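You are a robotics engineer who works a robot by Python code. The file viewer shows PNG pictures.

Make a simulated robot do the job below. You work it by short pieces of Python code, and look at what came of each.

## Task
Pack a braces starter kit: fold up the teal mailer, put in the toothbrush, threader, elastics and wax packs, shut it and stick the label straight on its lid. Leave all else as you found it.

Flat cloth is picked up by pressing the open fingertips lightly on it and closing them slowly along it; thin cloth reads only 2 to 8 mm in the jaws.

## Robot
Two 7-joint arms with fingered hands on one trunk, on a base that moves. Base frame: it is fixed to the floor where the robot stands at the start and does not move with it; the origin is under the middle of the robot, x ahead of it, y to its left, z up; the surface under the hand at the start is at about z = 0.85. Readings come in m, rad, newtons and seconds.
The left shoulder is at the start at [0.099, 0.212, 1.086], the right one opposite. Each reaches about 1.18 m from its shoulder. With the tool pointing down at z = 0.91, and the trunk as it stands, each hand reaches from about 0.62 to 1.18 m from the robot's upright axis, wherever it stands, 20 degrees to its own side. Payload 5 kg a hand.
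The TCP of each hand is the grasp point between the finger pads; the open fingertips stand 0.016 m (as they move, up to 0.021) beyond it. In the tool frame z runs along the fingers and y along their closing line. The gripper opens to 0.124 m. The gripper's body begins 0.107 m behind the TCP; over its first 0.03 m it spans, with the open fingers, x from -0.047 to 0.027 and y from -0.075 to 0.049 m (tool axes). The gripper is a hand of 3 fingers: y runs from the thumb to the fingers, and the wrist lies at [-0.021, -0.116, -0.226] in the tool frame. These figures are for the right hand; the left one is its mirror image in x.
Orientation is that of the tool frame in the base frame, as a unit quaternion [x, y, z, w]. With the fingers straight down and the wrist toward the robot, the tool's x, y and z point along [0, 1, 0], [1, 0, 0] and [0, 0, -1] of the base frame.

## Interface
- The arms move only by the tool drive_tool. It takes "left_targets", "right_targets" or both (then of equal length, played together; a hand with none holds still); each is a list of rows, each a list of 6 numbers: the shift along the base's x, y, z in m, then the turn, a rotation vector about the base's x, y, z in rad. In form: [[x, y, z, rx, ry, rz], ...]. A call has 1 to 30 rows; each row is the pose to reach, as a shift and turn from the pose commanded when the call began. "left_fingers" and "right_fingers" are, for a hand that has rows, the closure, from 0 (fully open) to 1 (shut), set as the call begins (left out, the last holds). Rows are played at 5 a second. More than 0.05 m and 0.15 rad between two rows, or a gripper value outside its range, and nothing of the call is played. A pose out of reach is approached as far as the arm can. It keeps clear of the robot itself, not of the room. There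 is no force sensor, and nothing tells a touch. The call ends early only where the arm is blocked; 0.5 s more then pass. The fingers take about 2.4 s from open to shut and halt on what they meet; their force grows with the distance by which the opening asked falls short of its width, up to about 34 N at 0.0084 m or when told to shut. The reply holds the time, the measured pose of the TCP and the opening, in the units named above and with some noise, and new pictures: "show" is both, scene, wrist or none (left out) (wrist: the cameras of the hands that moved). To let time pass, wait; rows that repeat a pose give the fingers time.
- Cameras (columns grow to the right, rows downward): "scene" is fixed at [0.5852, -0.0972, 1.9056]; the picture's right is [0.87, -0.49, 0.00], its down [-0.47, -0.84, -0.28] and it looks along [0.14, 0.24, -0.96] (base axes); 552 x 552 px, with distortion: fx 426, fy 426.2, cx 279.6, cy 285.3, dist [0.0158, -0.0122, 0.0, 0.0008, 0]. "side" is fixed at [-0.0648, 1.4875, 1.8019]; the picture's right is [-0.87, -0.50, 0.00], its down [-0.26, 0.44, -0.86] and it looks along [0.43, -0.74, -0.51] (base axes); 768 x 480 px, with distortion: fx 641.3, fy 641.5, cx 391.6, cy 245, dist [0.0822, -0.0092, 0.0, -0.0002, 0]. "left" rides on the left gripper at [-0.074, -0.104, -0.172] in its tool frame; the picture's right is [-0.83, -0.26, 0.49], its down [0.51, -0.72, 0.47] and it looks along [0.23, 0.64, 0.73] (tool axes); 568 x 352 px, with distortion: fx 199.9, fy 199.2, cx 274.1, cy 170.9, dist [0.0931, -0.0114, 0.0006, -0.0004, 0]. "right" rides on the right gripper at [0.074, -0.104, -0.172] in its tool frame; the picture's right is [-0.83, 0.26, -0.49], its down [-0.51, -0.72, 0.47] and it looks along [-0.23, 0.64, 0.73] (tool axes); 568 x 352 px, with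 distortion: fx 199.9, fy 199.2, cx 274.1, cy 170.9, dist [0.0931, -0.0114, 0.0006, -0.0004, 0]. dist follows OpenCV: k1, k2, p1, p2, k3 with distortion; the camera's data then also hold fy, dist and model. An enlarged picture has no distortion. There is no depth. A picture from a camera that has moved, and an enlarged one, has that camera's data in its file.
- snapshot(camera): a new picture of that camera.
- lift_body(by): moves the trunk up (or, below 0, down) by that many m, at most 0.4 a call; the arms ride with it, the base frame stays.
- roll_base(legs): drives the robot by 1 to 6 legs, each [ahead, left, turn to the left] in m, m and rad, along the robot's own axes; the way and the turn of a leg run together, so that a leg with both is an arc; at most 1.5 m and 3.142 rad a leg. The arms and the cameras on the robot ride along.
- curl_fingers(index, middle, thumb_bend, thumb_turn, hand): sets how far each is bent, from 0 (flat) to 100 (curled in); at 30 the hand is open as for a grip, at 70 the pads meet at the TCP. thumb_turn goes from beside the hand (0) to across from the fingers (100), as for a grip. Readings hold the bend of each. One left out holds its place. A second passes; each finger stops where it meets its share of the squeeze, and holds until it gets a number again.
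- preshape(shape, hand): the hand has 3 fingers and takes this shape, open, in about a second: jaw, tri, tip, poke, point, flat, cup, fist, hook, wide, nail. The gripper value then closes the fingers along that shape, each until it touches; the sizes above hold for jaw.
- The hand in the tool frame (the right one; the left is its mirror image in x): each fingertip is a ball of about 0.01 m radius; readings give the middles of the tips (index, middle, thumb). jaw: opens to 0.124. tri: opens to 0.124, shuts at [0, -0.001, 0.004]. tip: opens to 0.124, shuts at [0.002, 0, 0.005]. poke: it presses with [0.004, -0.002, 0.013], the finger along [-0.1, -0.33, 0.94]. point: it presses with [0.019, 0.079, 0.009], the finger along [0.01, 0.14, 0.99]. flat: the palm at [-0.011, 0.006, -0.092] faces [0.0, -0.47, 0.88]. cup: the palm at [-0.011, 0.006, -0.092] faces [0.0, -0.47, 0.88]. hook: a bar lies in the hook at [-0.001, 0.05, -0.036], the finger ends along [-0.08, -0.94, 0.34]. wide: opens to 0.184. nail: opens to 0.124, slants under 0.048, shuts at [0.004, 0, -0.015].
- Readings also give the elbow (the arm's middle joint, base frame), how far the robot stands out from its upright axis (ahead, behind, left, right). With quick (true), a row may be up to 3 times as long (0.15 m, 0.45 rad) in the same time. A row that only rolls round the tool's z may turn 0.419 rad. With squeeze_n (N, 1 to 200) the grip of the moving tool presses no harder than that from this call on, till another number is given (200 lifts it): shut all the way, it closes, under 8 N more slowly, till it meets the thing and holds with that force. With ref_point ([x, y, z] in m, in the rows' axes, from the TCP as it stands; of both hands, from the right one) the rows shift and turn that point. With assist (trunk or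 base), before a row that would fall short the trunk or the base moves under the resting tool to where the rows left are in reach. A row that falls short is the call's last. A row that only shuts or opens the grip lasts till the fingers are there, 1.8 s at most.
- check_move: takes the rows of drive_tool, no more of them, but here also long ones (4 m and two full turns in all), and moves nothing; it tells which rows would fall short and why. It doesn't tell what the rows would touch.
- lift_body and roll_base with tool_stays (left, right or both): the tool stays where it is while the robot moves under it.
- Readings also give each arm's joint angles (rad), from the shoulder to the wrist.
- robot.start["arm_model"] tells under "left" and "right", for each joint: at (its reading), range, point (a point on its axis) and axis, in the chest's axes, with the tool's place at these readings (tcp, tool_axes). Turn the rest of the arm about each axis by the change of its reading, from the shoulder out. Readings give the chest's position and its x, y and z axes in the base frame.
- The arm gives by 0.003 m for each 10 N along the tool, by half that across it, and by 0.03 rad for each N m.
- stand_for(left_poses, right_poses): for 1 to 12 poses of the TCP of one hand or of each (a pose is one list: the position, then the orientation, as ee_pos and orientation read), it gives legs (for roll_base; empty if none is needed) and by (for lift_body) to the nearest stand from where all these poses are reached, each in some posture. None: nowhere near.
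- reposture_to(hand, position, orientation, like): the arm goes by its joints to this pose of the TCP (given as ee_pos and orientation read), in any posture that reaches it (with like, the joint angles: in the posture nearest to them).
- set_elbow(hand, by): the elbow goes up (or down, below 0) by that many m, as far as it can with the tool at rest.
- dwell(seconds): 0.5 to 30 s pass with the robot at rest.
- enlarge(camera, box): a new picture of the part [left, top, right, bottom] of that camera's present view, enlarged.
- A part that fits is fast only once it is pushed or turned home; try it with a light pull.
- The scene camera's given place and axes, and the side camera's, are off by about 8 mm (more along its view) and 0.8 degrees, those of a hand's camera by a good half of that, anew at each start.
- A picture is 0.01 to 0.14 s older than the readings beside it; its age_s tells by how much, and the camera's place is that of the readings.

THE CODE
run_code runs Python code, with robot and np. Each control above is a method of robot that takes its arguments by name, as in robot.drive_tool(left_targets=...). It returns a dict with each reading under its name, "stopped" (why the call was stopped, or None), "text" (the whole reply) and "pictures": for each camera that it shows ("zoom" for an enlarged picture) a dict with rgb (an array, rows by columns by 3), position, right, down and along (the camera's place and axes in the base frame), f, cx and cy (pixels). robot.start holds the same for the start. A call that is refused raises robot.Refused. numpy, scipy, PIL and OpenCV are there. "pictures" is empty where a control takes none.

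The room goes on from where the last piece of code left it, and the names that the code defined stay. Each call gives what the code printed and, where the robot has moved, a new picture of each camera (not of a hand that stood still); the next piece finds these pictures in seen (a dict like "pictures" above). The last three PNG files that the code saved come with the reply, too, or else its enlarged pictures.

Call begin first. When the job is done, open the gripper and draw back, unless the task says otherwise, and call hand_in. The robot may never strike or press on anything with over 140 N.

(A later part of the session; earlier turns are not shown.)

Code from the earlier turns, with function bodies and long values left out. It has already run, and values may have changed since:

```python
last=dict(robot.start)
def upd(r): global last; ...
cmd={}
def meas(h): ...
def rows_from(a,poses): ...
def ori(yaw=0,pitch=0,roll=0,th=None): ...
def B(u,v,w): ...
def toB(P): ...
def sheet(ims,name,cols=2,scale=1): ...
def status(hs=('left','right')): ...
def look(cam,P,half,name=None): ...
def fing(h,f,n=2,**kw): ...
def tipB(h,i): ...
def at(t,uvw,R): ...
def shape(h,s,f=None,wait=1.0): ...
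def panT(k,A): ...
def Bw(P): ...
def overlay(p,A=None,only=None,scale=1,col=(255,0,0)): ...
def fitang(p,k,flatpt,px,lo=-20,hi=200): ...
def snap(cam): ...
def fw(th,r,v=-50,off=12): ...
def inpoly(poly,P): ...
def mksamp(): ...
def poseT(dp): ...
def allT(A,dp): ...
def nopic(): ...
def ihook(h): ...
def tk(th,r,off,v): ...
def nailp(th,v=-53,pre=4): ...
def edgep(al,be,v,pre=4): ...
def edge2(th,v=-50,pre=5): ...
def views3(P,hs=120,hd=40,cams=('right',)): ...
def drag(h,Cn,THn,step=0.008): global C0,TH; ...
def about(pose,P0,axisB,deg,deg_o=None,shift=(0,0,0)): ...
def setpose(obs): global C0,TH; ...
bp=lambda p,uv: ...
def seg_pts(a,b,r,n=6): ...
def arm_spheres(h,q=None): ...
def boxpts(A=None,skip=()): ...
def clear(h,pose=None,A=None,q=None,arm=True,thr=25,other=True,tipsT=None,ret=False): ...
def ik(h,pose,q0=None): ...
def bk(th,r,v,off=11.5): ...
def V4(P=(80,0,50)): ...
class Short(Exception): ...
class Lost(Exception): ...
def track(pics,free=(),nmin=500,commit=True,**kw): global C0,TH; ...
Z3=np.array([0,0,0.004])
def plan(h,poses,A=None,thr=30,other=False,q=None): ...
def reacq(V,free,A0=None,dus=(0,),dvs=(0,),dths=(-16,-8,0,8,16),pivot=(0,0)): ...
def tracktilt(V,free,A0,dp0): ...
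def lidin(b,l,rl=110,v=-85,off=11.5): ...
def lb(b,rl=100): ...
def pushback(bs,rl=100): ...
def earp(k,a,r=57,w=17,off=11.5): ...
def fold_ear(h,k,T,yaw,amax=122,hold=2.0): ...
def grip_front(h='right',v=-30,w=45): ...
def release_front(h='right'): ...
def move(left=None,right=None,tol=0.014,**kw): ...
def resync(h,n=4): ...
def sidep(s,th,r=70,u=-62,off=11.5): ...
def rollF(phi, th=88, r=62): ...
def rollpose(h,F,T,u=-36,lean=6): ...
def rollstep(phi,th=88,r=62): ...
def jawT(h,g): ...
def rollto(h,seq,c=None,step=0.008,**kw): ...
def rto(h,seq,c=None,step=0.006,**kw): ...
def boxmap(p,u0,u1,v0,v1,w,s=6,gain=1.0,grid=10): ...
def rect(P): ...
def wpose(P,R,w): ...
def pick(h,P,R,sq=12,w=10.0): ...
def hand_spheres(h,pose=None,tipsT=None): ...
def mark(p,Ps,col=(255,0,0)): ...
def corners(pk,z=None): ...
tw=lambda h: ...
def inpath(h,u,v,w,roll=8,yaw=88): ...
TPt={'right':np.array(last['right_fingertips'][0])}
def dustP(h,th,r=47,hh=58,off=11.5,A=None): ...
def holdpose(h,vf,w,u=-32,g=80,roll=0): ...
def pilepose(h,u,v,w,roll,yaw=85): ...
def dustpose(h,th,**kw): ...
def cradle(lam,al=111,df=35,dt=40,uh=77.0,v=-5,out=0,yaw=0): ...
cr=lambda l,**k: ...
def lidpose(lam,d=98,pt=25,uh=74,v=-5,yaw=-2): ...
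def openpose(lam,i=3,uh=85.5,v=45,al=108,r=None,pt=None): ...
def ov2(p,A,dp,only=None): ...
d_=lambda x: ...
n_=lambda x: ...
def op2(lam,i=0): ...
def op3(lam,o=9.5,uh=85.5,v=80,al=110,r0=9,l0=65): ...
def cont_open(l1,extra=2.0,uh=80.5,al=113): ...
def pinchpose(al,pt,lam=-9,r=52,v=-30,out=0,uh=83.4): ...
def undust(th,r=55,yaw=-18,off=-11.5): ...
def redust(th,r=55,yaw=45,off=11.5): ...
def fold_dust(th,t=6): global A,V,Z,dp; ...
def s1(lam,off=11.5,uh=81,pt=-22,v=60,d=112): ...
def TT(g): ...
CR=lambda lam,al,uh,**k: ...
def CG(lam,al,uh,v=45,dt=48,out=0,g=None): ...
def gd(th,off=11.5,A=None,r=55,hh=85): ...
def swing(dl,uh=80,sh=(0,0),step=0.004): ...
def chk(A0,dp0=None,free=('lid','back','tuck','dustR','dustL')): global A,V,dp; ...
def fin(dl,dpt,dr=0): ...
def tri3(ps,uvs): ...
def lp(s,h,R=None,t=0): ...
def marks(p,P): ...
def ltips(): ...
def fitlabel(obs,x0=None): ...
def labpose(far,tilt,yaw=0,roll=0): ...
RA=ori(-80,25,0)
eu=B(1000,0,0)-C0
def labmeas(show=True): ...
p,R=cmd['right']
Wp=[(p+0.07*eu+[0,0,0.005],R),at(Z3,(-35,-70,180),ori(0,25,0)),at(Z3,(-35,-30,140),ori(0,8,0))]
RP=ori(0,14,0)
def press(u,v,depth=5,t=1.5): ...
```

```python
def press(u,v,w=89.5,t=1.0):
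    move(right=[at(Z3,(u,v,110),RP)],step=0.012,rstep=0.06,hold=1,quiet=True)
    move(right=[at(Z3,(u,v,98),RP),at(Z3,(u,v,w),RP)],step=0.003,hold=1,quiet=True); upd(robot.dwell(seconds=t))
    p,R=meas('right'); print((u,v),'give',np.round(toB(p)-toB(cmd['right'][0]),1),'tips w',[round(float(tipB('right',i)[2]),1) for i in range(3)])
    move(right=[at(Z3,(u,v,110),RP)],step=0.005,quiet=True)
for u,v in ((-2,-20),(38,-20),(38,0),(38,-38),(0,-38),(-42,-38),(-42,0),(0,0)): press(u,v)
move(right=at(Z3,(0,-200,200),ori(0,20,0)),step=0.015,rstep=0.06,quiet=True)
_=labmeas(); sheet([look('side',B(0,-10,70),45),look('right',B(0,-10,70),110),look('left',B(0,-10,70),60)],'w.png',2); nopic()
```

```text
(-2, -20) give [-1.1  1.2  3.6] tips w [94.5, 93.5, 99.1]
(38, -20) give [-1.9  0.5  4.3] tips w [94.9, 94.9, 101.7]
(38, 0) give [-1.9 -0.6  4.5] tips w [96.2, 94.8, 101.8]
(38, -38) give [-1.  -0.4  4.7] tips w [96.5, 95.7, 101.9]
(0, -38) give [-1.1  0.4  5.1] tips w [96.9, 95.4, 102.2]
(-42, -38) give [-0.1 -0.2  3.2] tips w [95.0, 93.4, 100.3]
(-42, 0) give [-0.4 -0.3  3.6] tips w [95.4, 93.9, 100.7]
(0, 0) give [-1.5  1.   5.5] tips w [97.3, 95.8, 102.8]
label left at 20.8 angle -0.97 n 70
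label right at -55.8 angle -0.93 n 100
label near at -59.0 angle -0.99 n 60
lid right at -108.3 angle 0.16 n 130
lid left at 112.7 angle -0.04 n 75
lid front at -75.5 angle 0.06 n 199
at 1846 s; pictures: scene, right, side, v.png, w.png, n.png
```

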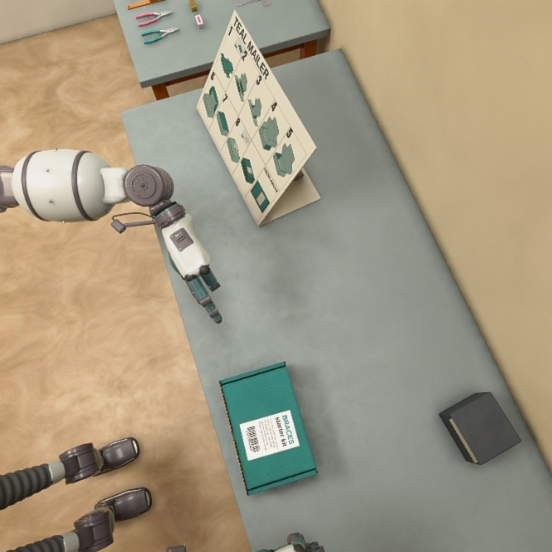

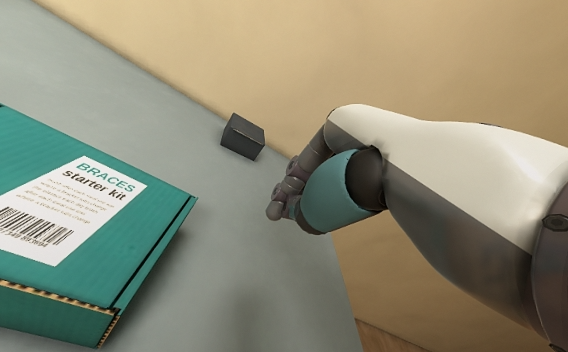

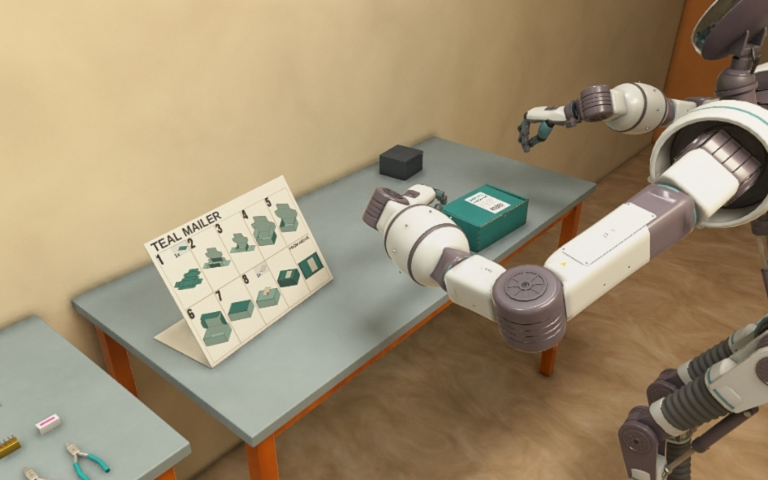

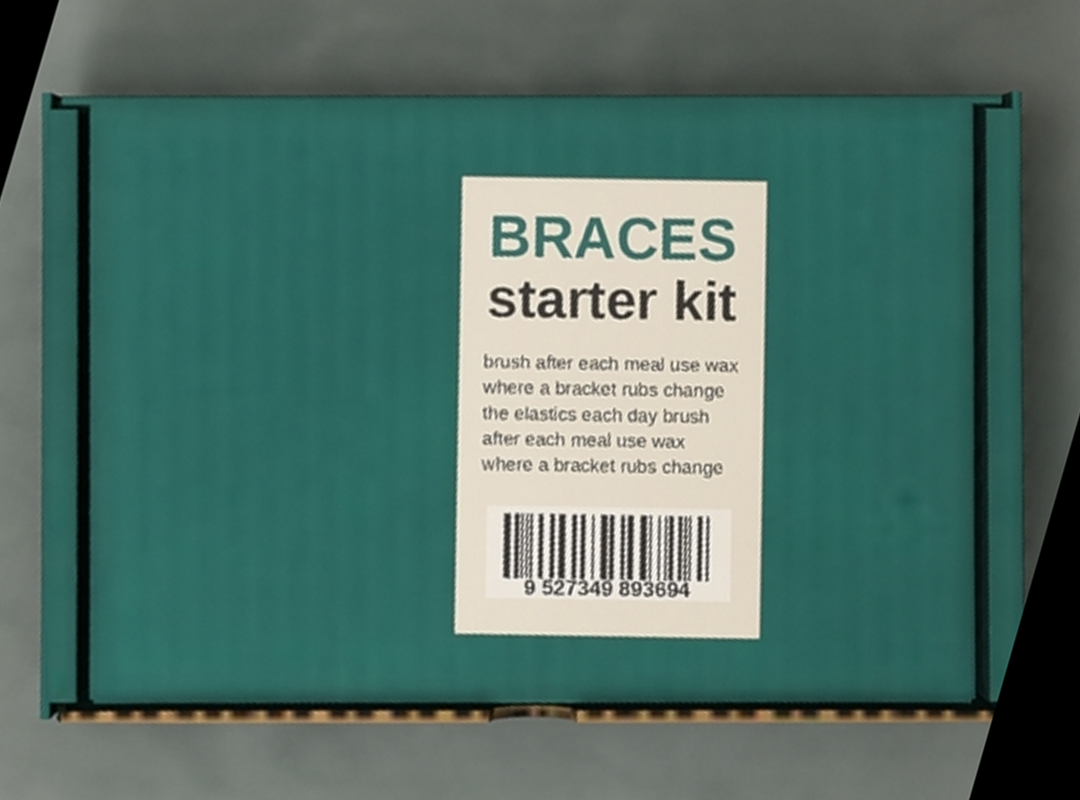

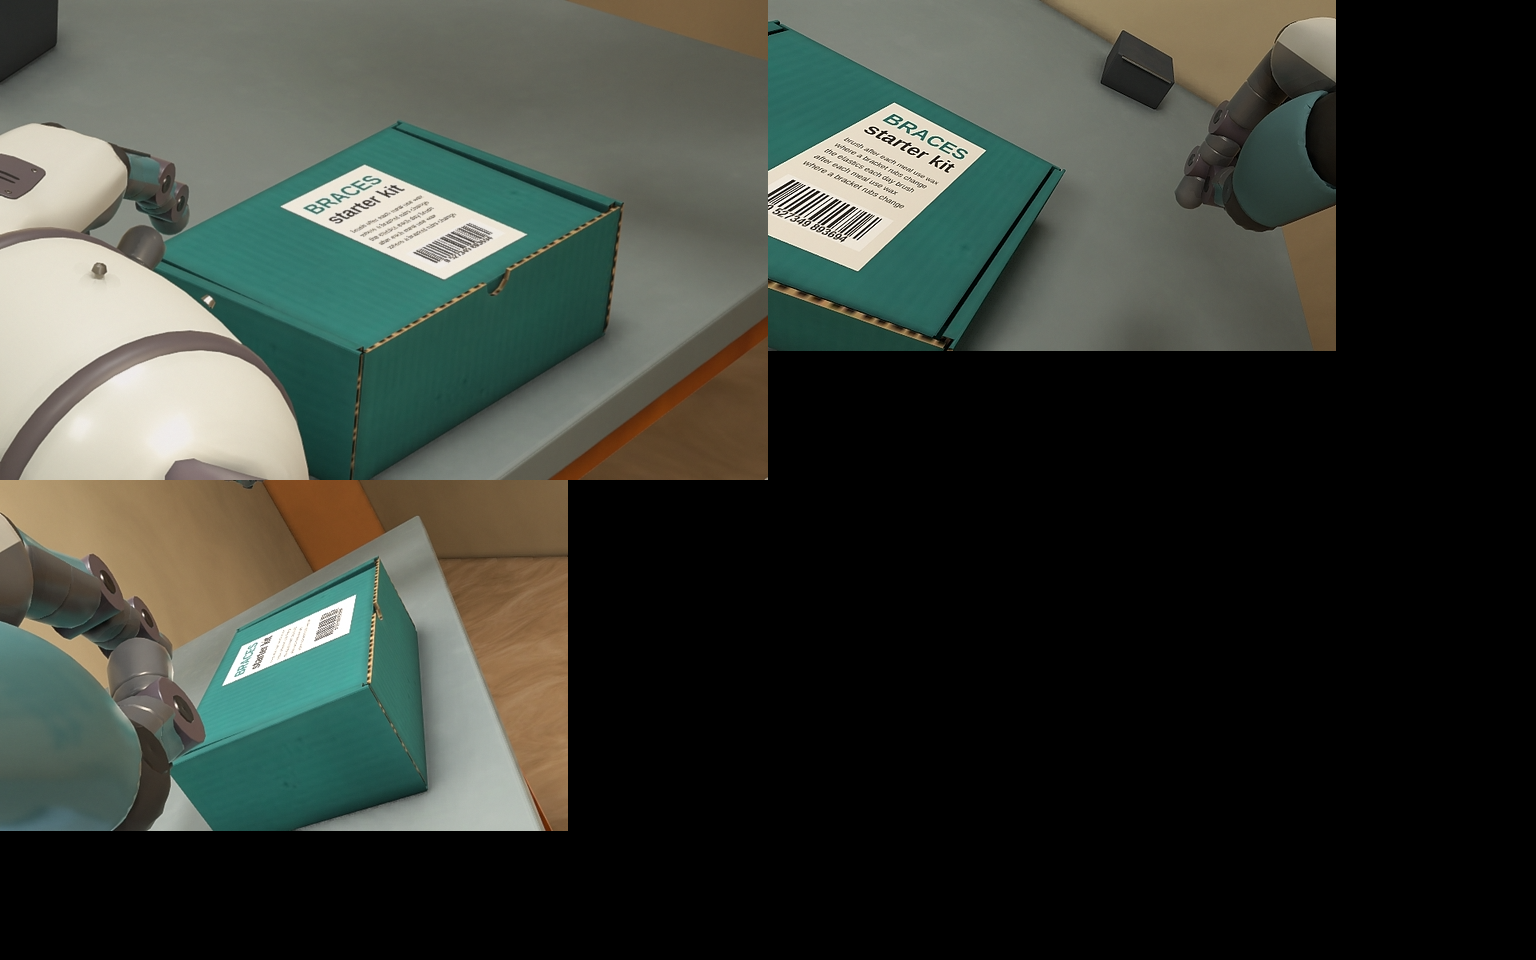

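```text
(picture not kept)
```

```python
move(right=[at(Z3,(-38,-16,130),RP),at(Z3,(-38,-16,102),RP)],step=0.012,rstep=0.06,hold=1,quiet=True)
move(right=at(Z3,(-38,-16,90.5),RP),step=0.003,hold=2)
move(right=at(Z3,(-38,-21,90.5),RP),step=0.001,hold=2)
move(right=at(Z3,(-38,-21,112),RP),step=0.004,quiet=True)
move(right=at(Z3,(0,-200,200),ori(0,20,0)),step=0.015,rstep=0.06,quiet=True)
_=labmeas(); nopic()
```

```text
R B [-39.2 -15.6  96.6] err [-0.2  0.4  2.2] rot [-0.001 -0.007  0.002] gap 0.0 q [ 1.28  0.54 -1.22  2.2   0.16 -1.72  1.31] elbow [-258. -461.  177.]
R B [-39.5 -19.4  95.7] err [-0.6  1.6  1.3] rot [ 0.002 -0.007  0.004] gap 0.0 q [ 1.27  0.55 -1.21  2.21  0.16 -1.71  1.31] elbow [-258. -466.  174.]
label left at 20.8 angle -0.97 n 70
label right at -55.8 angle -0.93 n 100
label near at -59.0 angle -0.99 n 60
lid right at -108.3 angle 0.16 n 130
lid left at 112.7 angle -0.02 n 75
lid front at -75.6 angle 0.06 n 199
at 1857 s; pictures: scene, side, v.png, n.png
```

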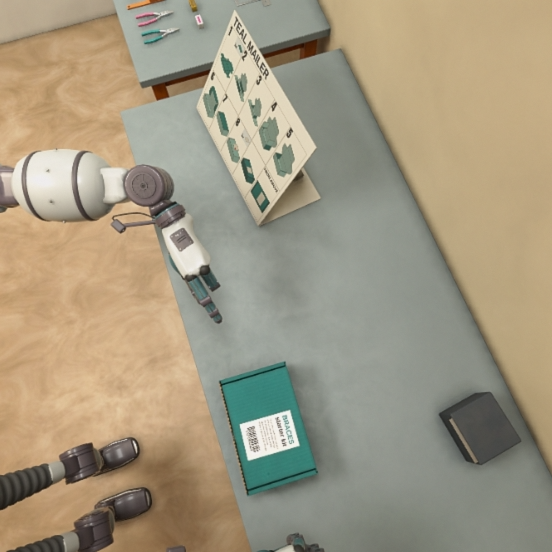

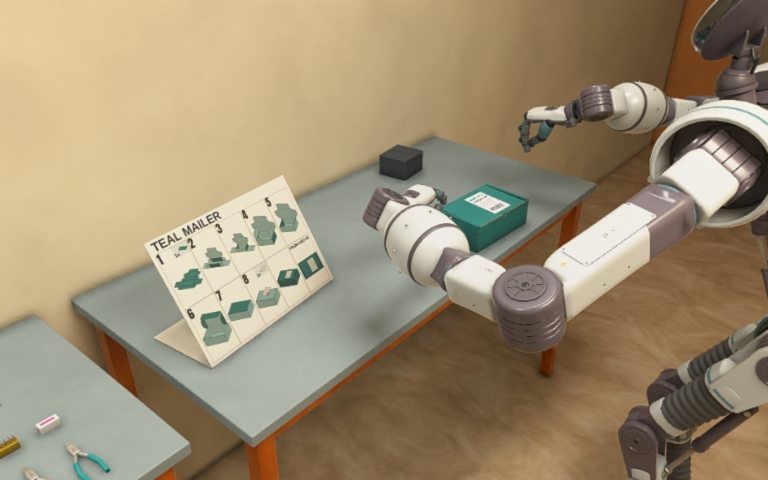

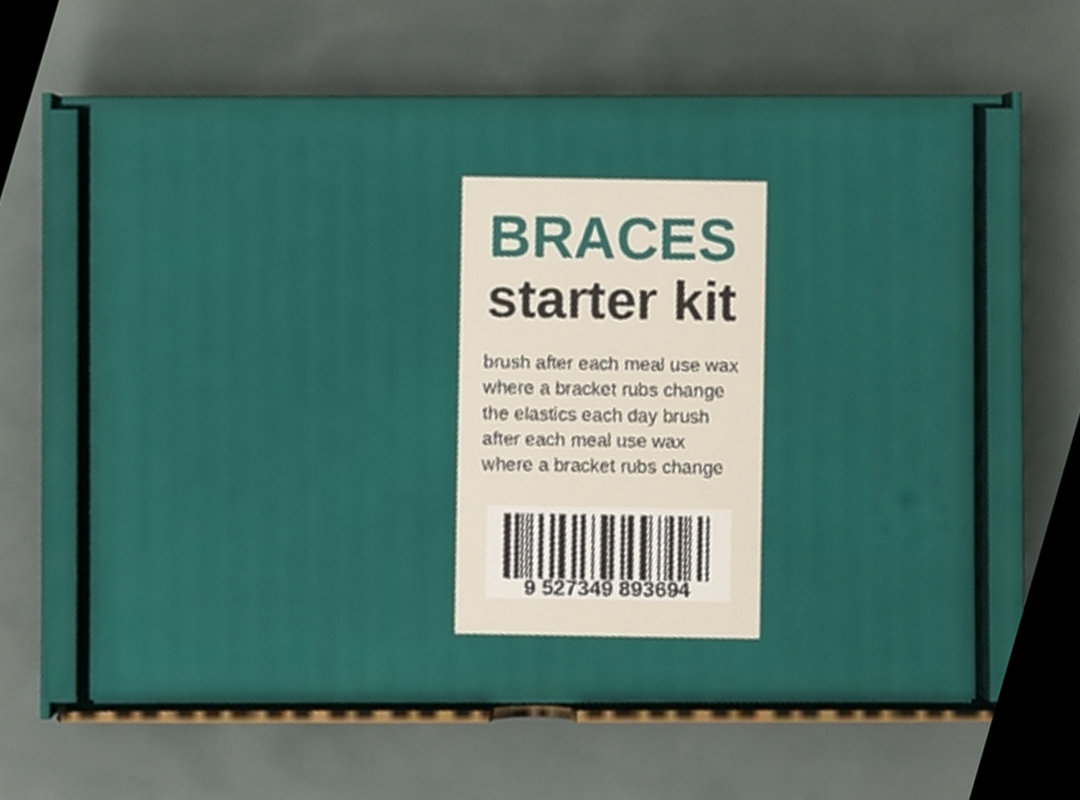

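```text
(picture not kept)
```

```python
WL=[at(Z3,(-110,330,290),ori(-40,25,0))]; WR=[at(Z3,(-50,-300,290),ori(0,20,0))]
plan('left',WL,thr=60,other=False); plan('right',WR,thr=60,other=False)
print(robot.check_move(left_targets=rows_from(cmd['left'],WL),right_targets=rows_from(cmd['right'],WR))['text'][:200])
move(left=WL,right=WR,step=0.02,rstep=0.06,quiet=True)
shape('left','jaw',0.0); shape('right','jaw',0.0)
upd(robot.dwell(seconds=30))
print('gaps',last['left_finger_gap'],last['right_finger_gap'])
_=labmeas(False)
V=[look('scene',B(0,0,85),75),snap('left'),snap('right'),look('side',B(0,0,60),45)]
A,dp=track(V,['lid','back','front','sideL','sideR'],commit=False,rng=(4,3,2.5,2))
sheet([V[0],V[3]],'v.png',2)
s0=robot.start['pictures']
sheet([s0['scene'],snap('scene'),s0['side'],snap('side')],'w.png',2); nopic()
```

```text
0 [ 0.89  1.76 -0.57  2.17  2.27 -0.41 -0.68] 0.0 left clear: 
0 [ 1.39  1.28 -0.85  2.47  0.69 -1.39  1.17] 0.0 right clear: 
every row is in reach
left fingertips at the last pose, as now bent (base frame): [[0.551, 0.161, 1.178], [0.512, 0.267, 1.204], [0.517, 0.199, 1.19]]
right fingertips at the last pose, as now bent (b
gaps 0.1181 0.123
label left at 20.8 angle -0.97 n 70
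label right at -55.8 angle -0.93 n 100
label near at -59.0 angle -0.99 n 60
lid right at -108.3 angle 0.16 n 130
lid left at 112.7 angle -0.02 n 75
lid front at -75.5 angle 0.06 n 199
dp [-0.   0.2  0.1  0.   0.   0. ] {'lid': (92.8, 0.9), 'back': (90.7, 0.4), 'front': (90.2, 0.1), 'sideL': (87.2, 0.3), 'sideR': (89.1, 0.3)} n 404 med 0.69
at 1898 s; pictures: scene, right, left, side, v.png, w.png, n.png
```

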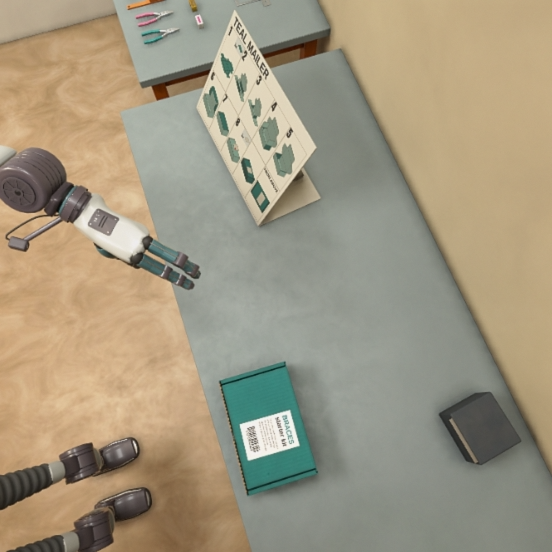

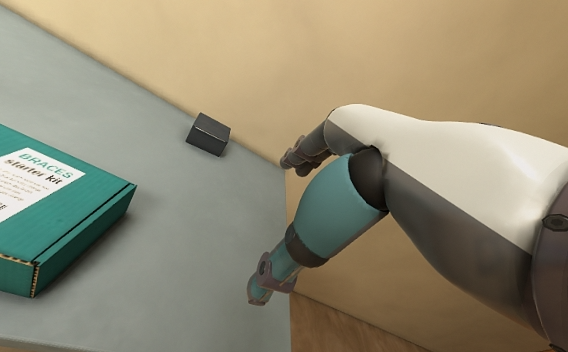

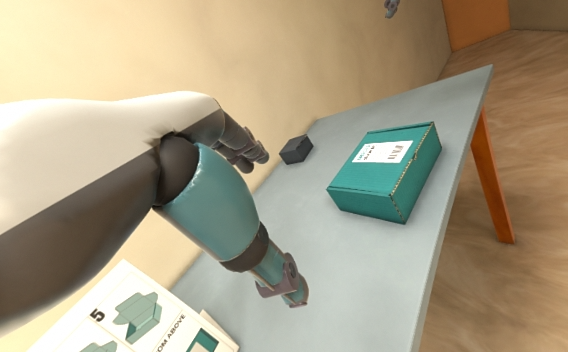

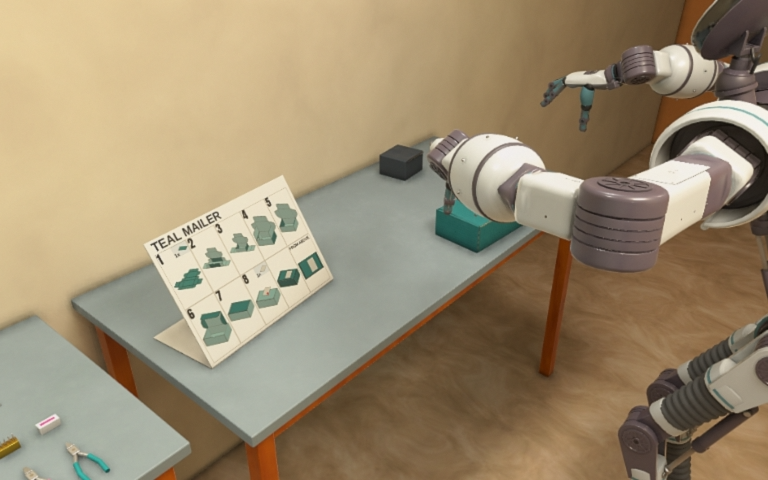

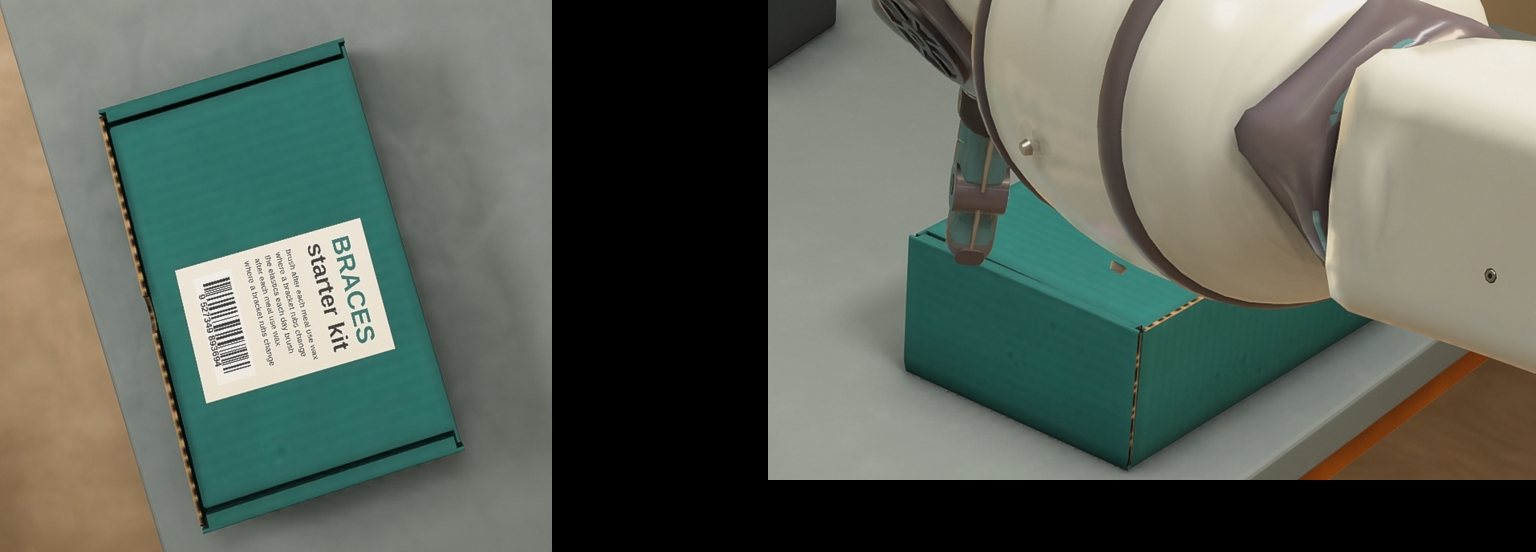

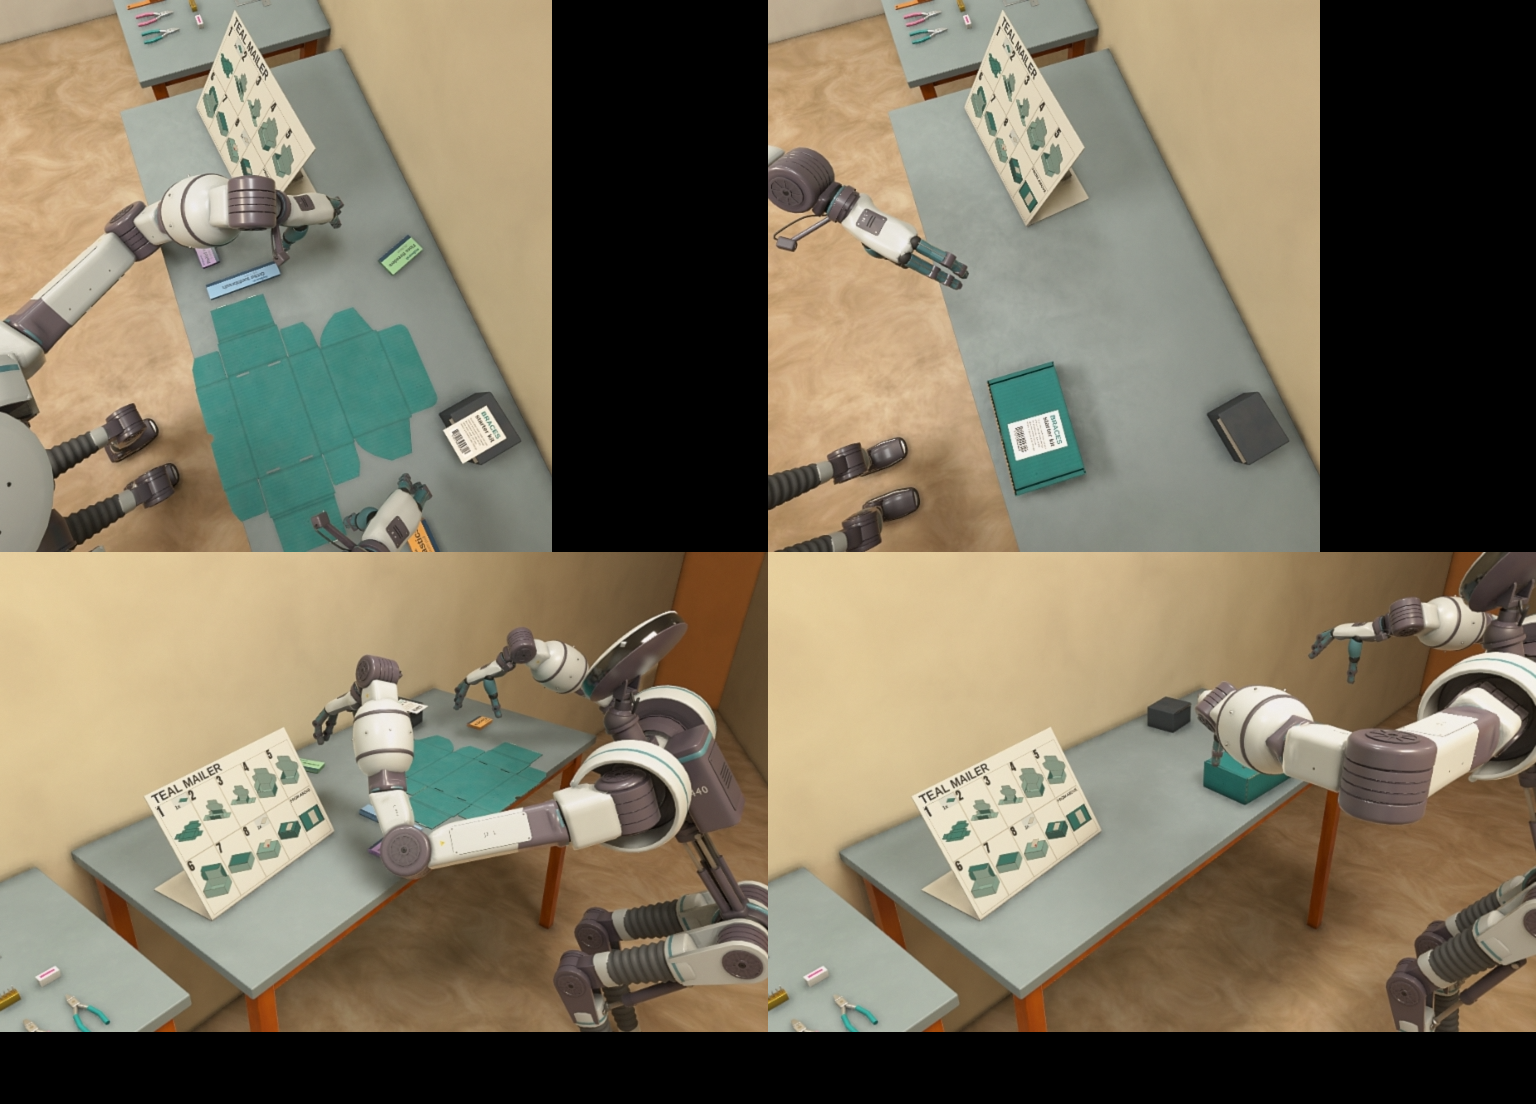

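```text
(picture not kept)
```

Request:
hand_in()

```text
Handed in.
```

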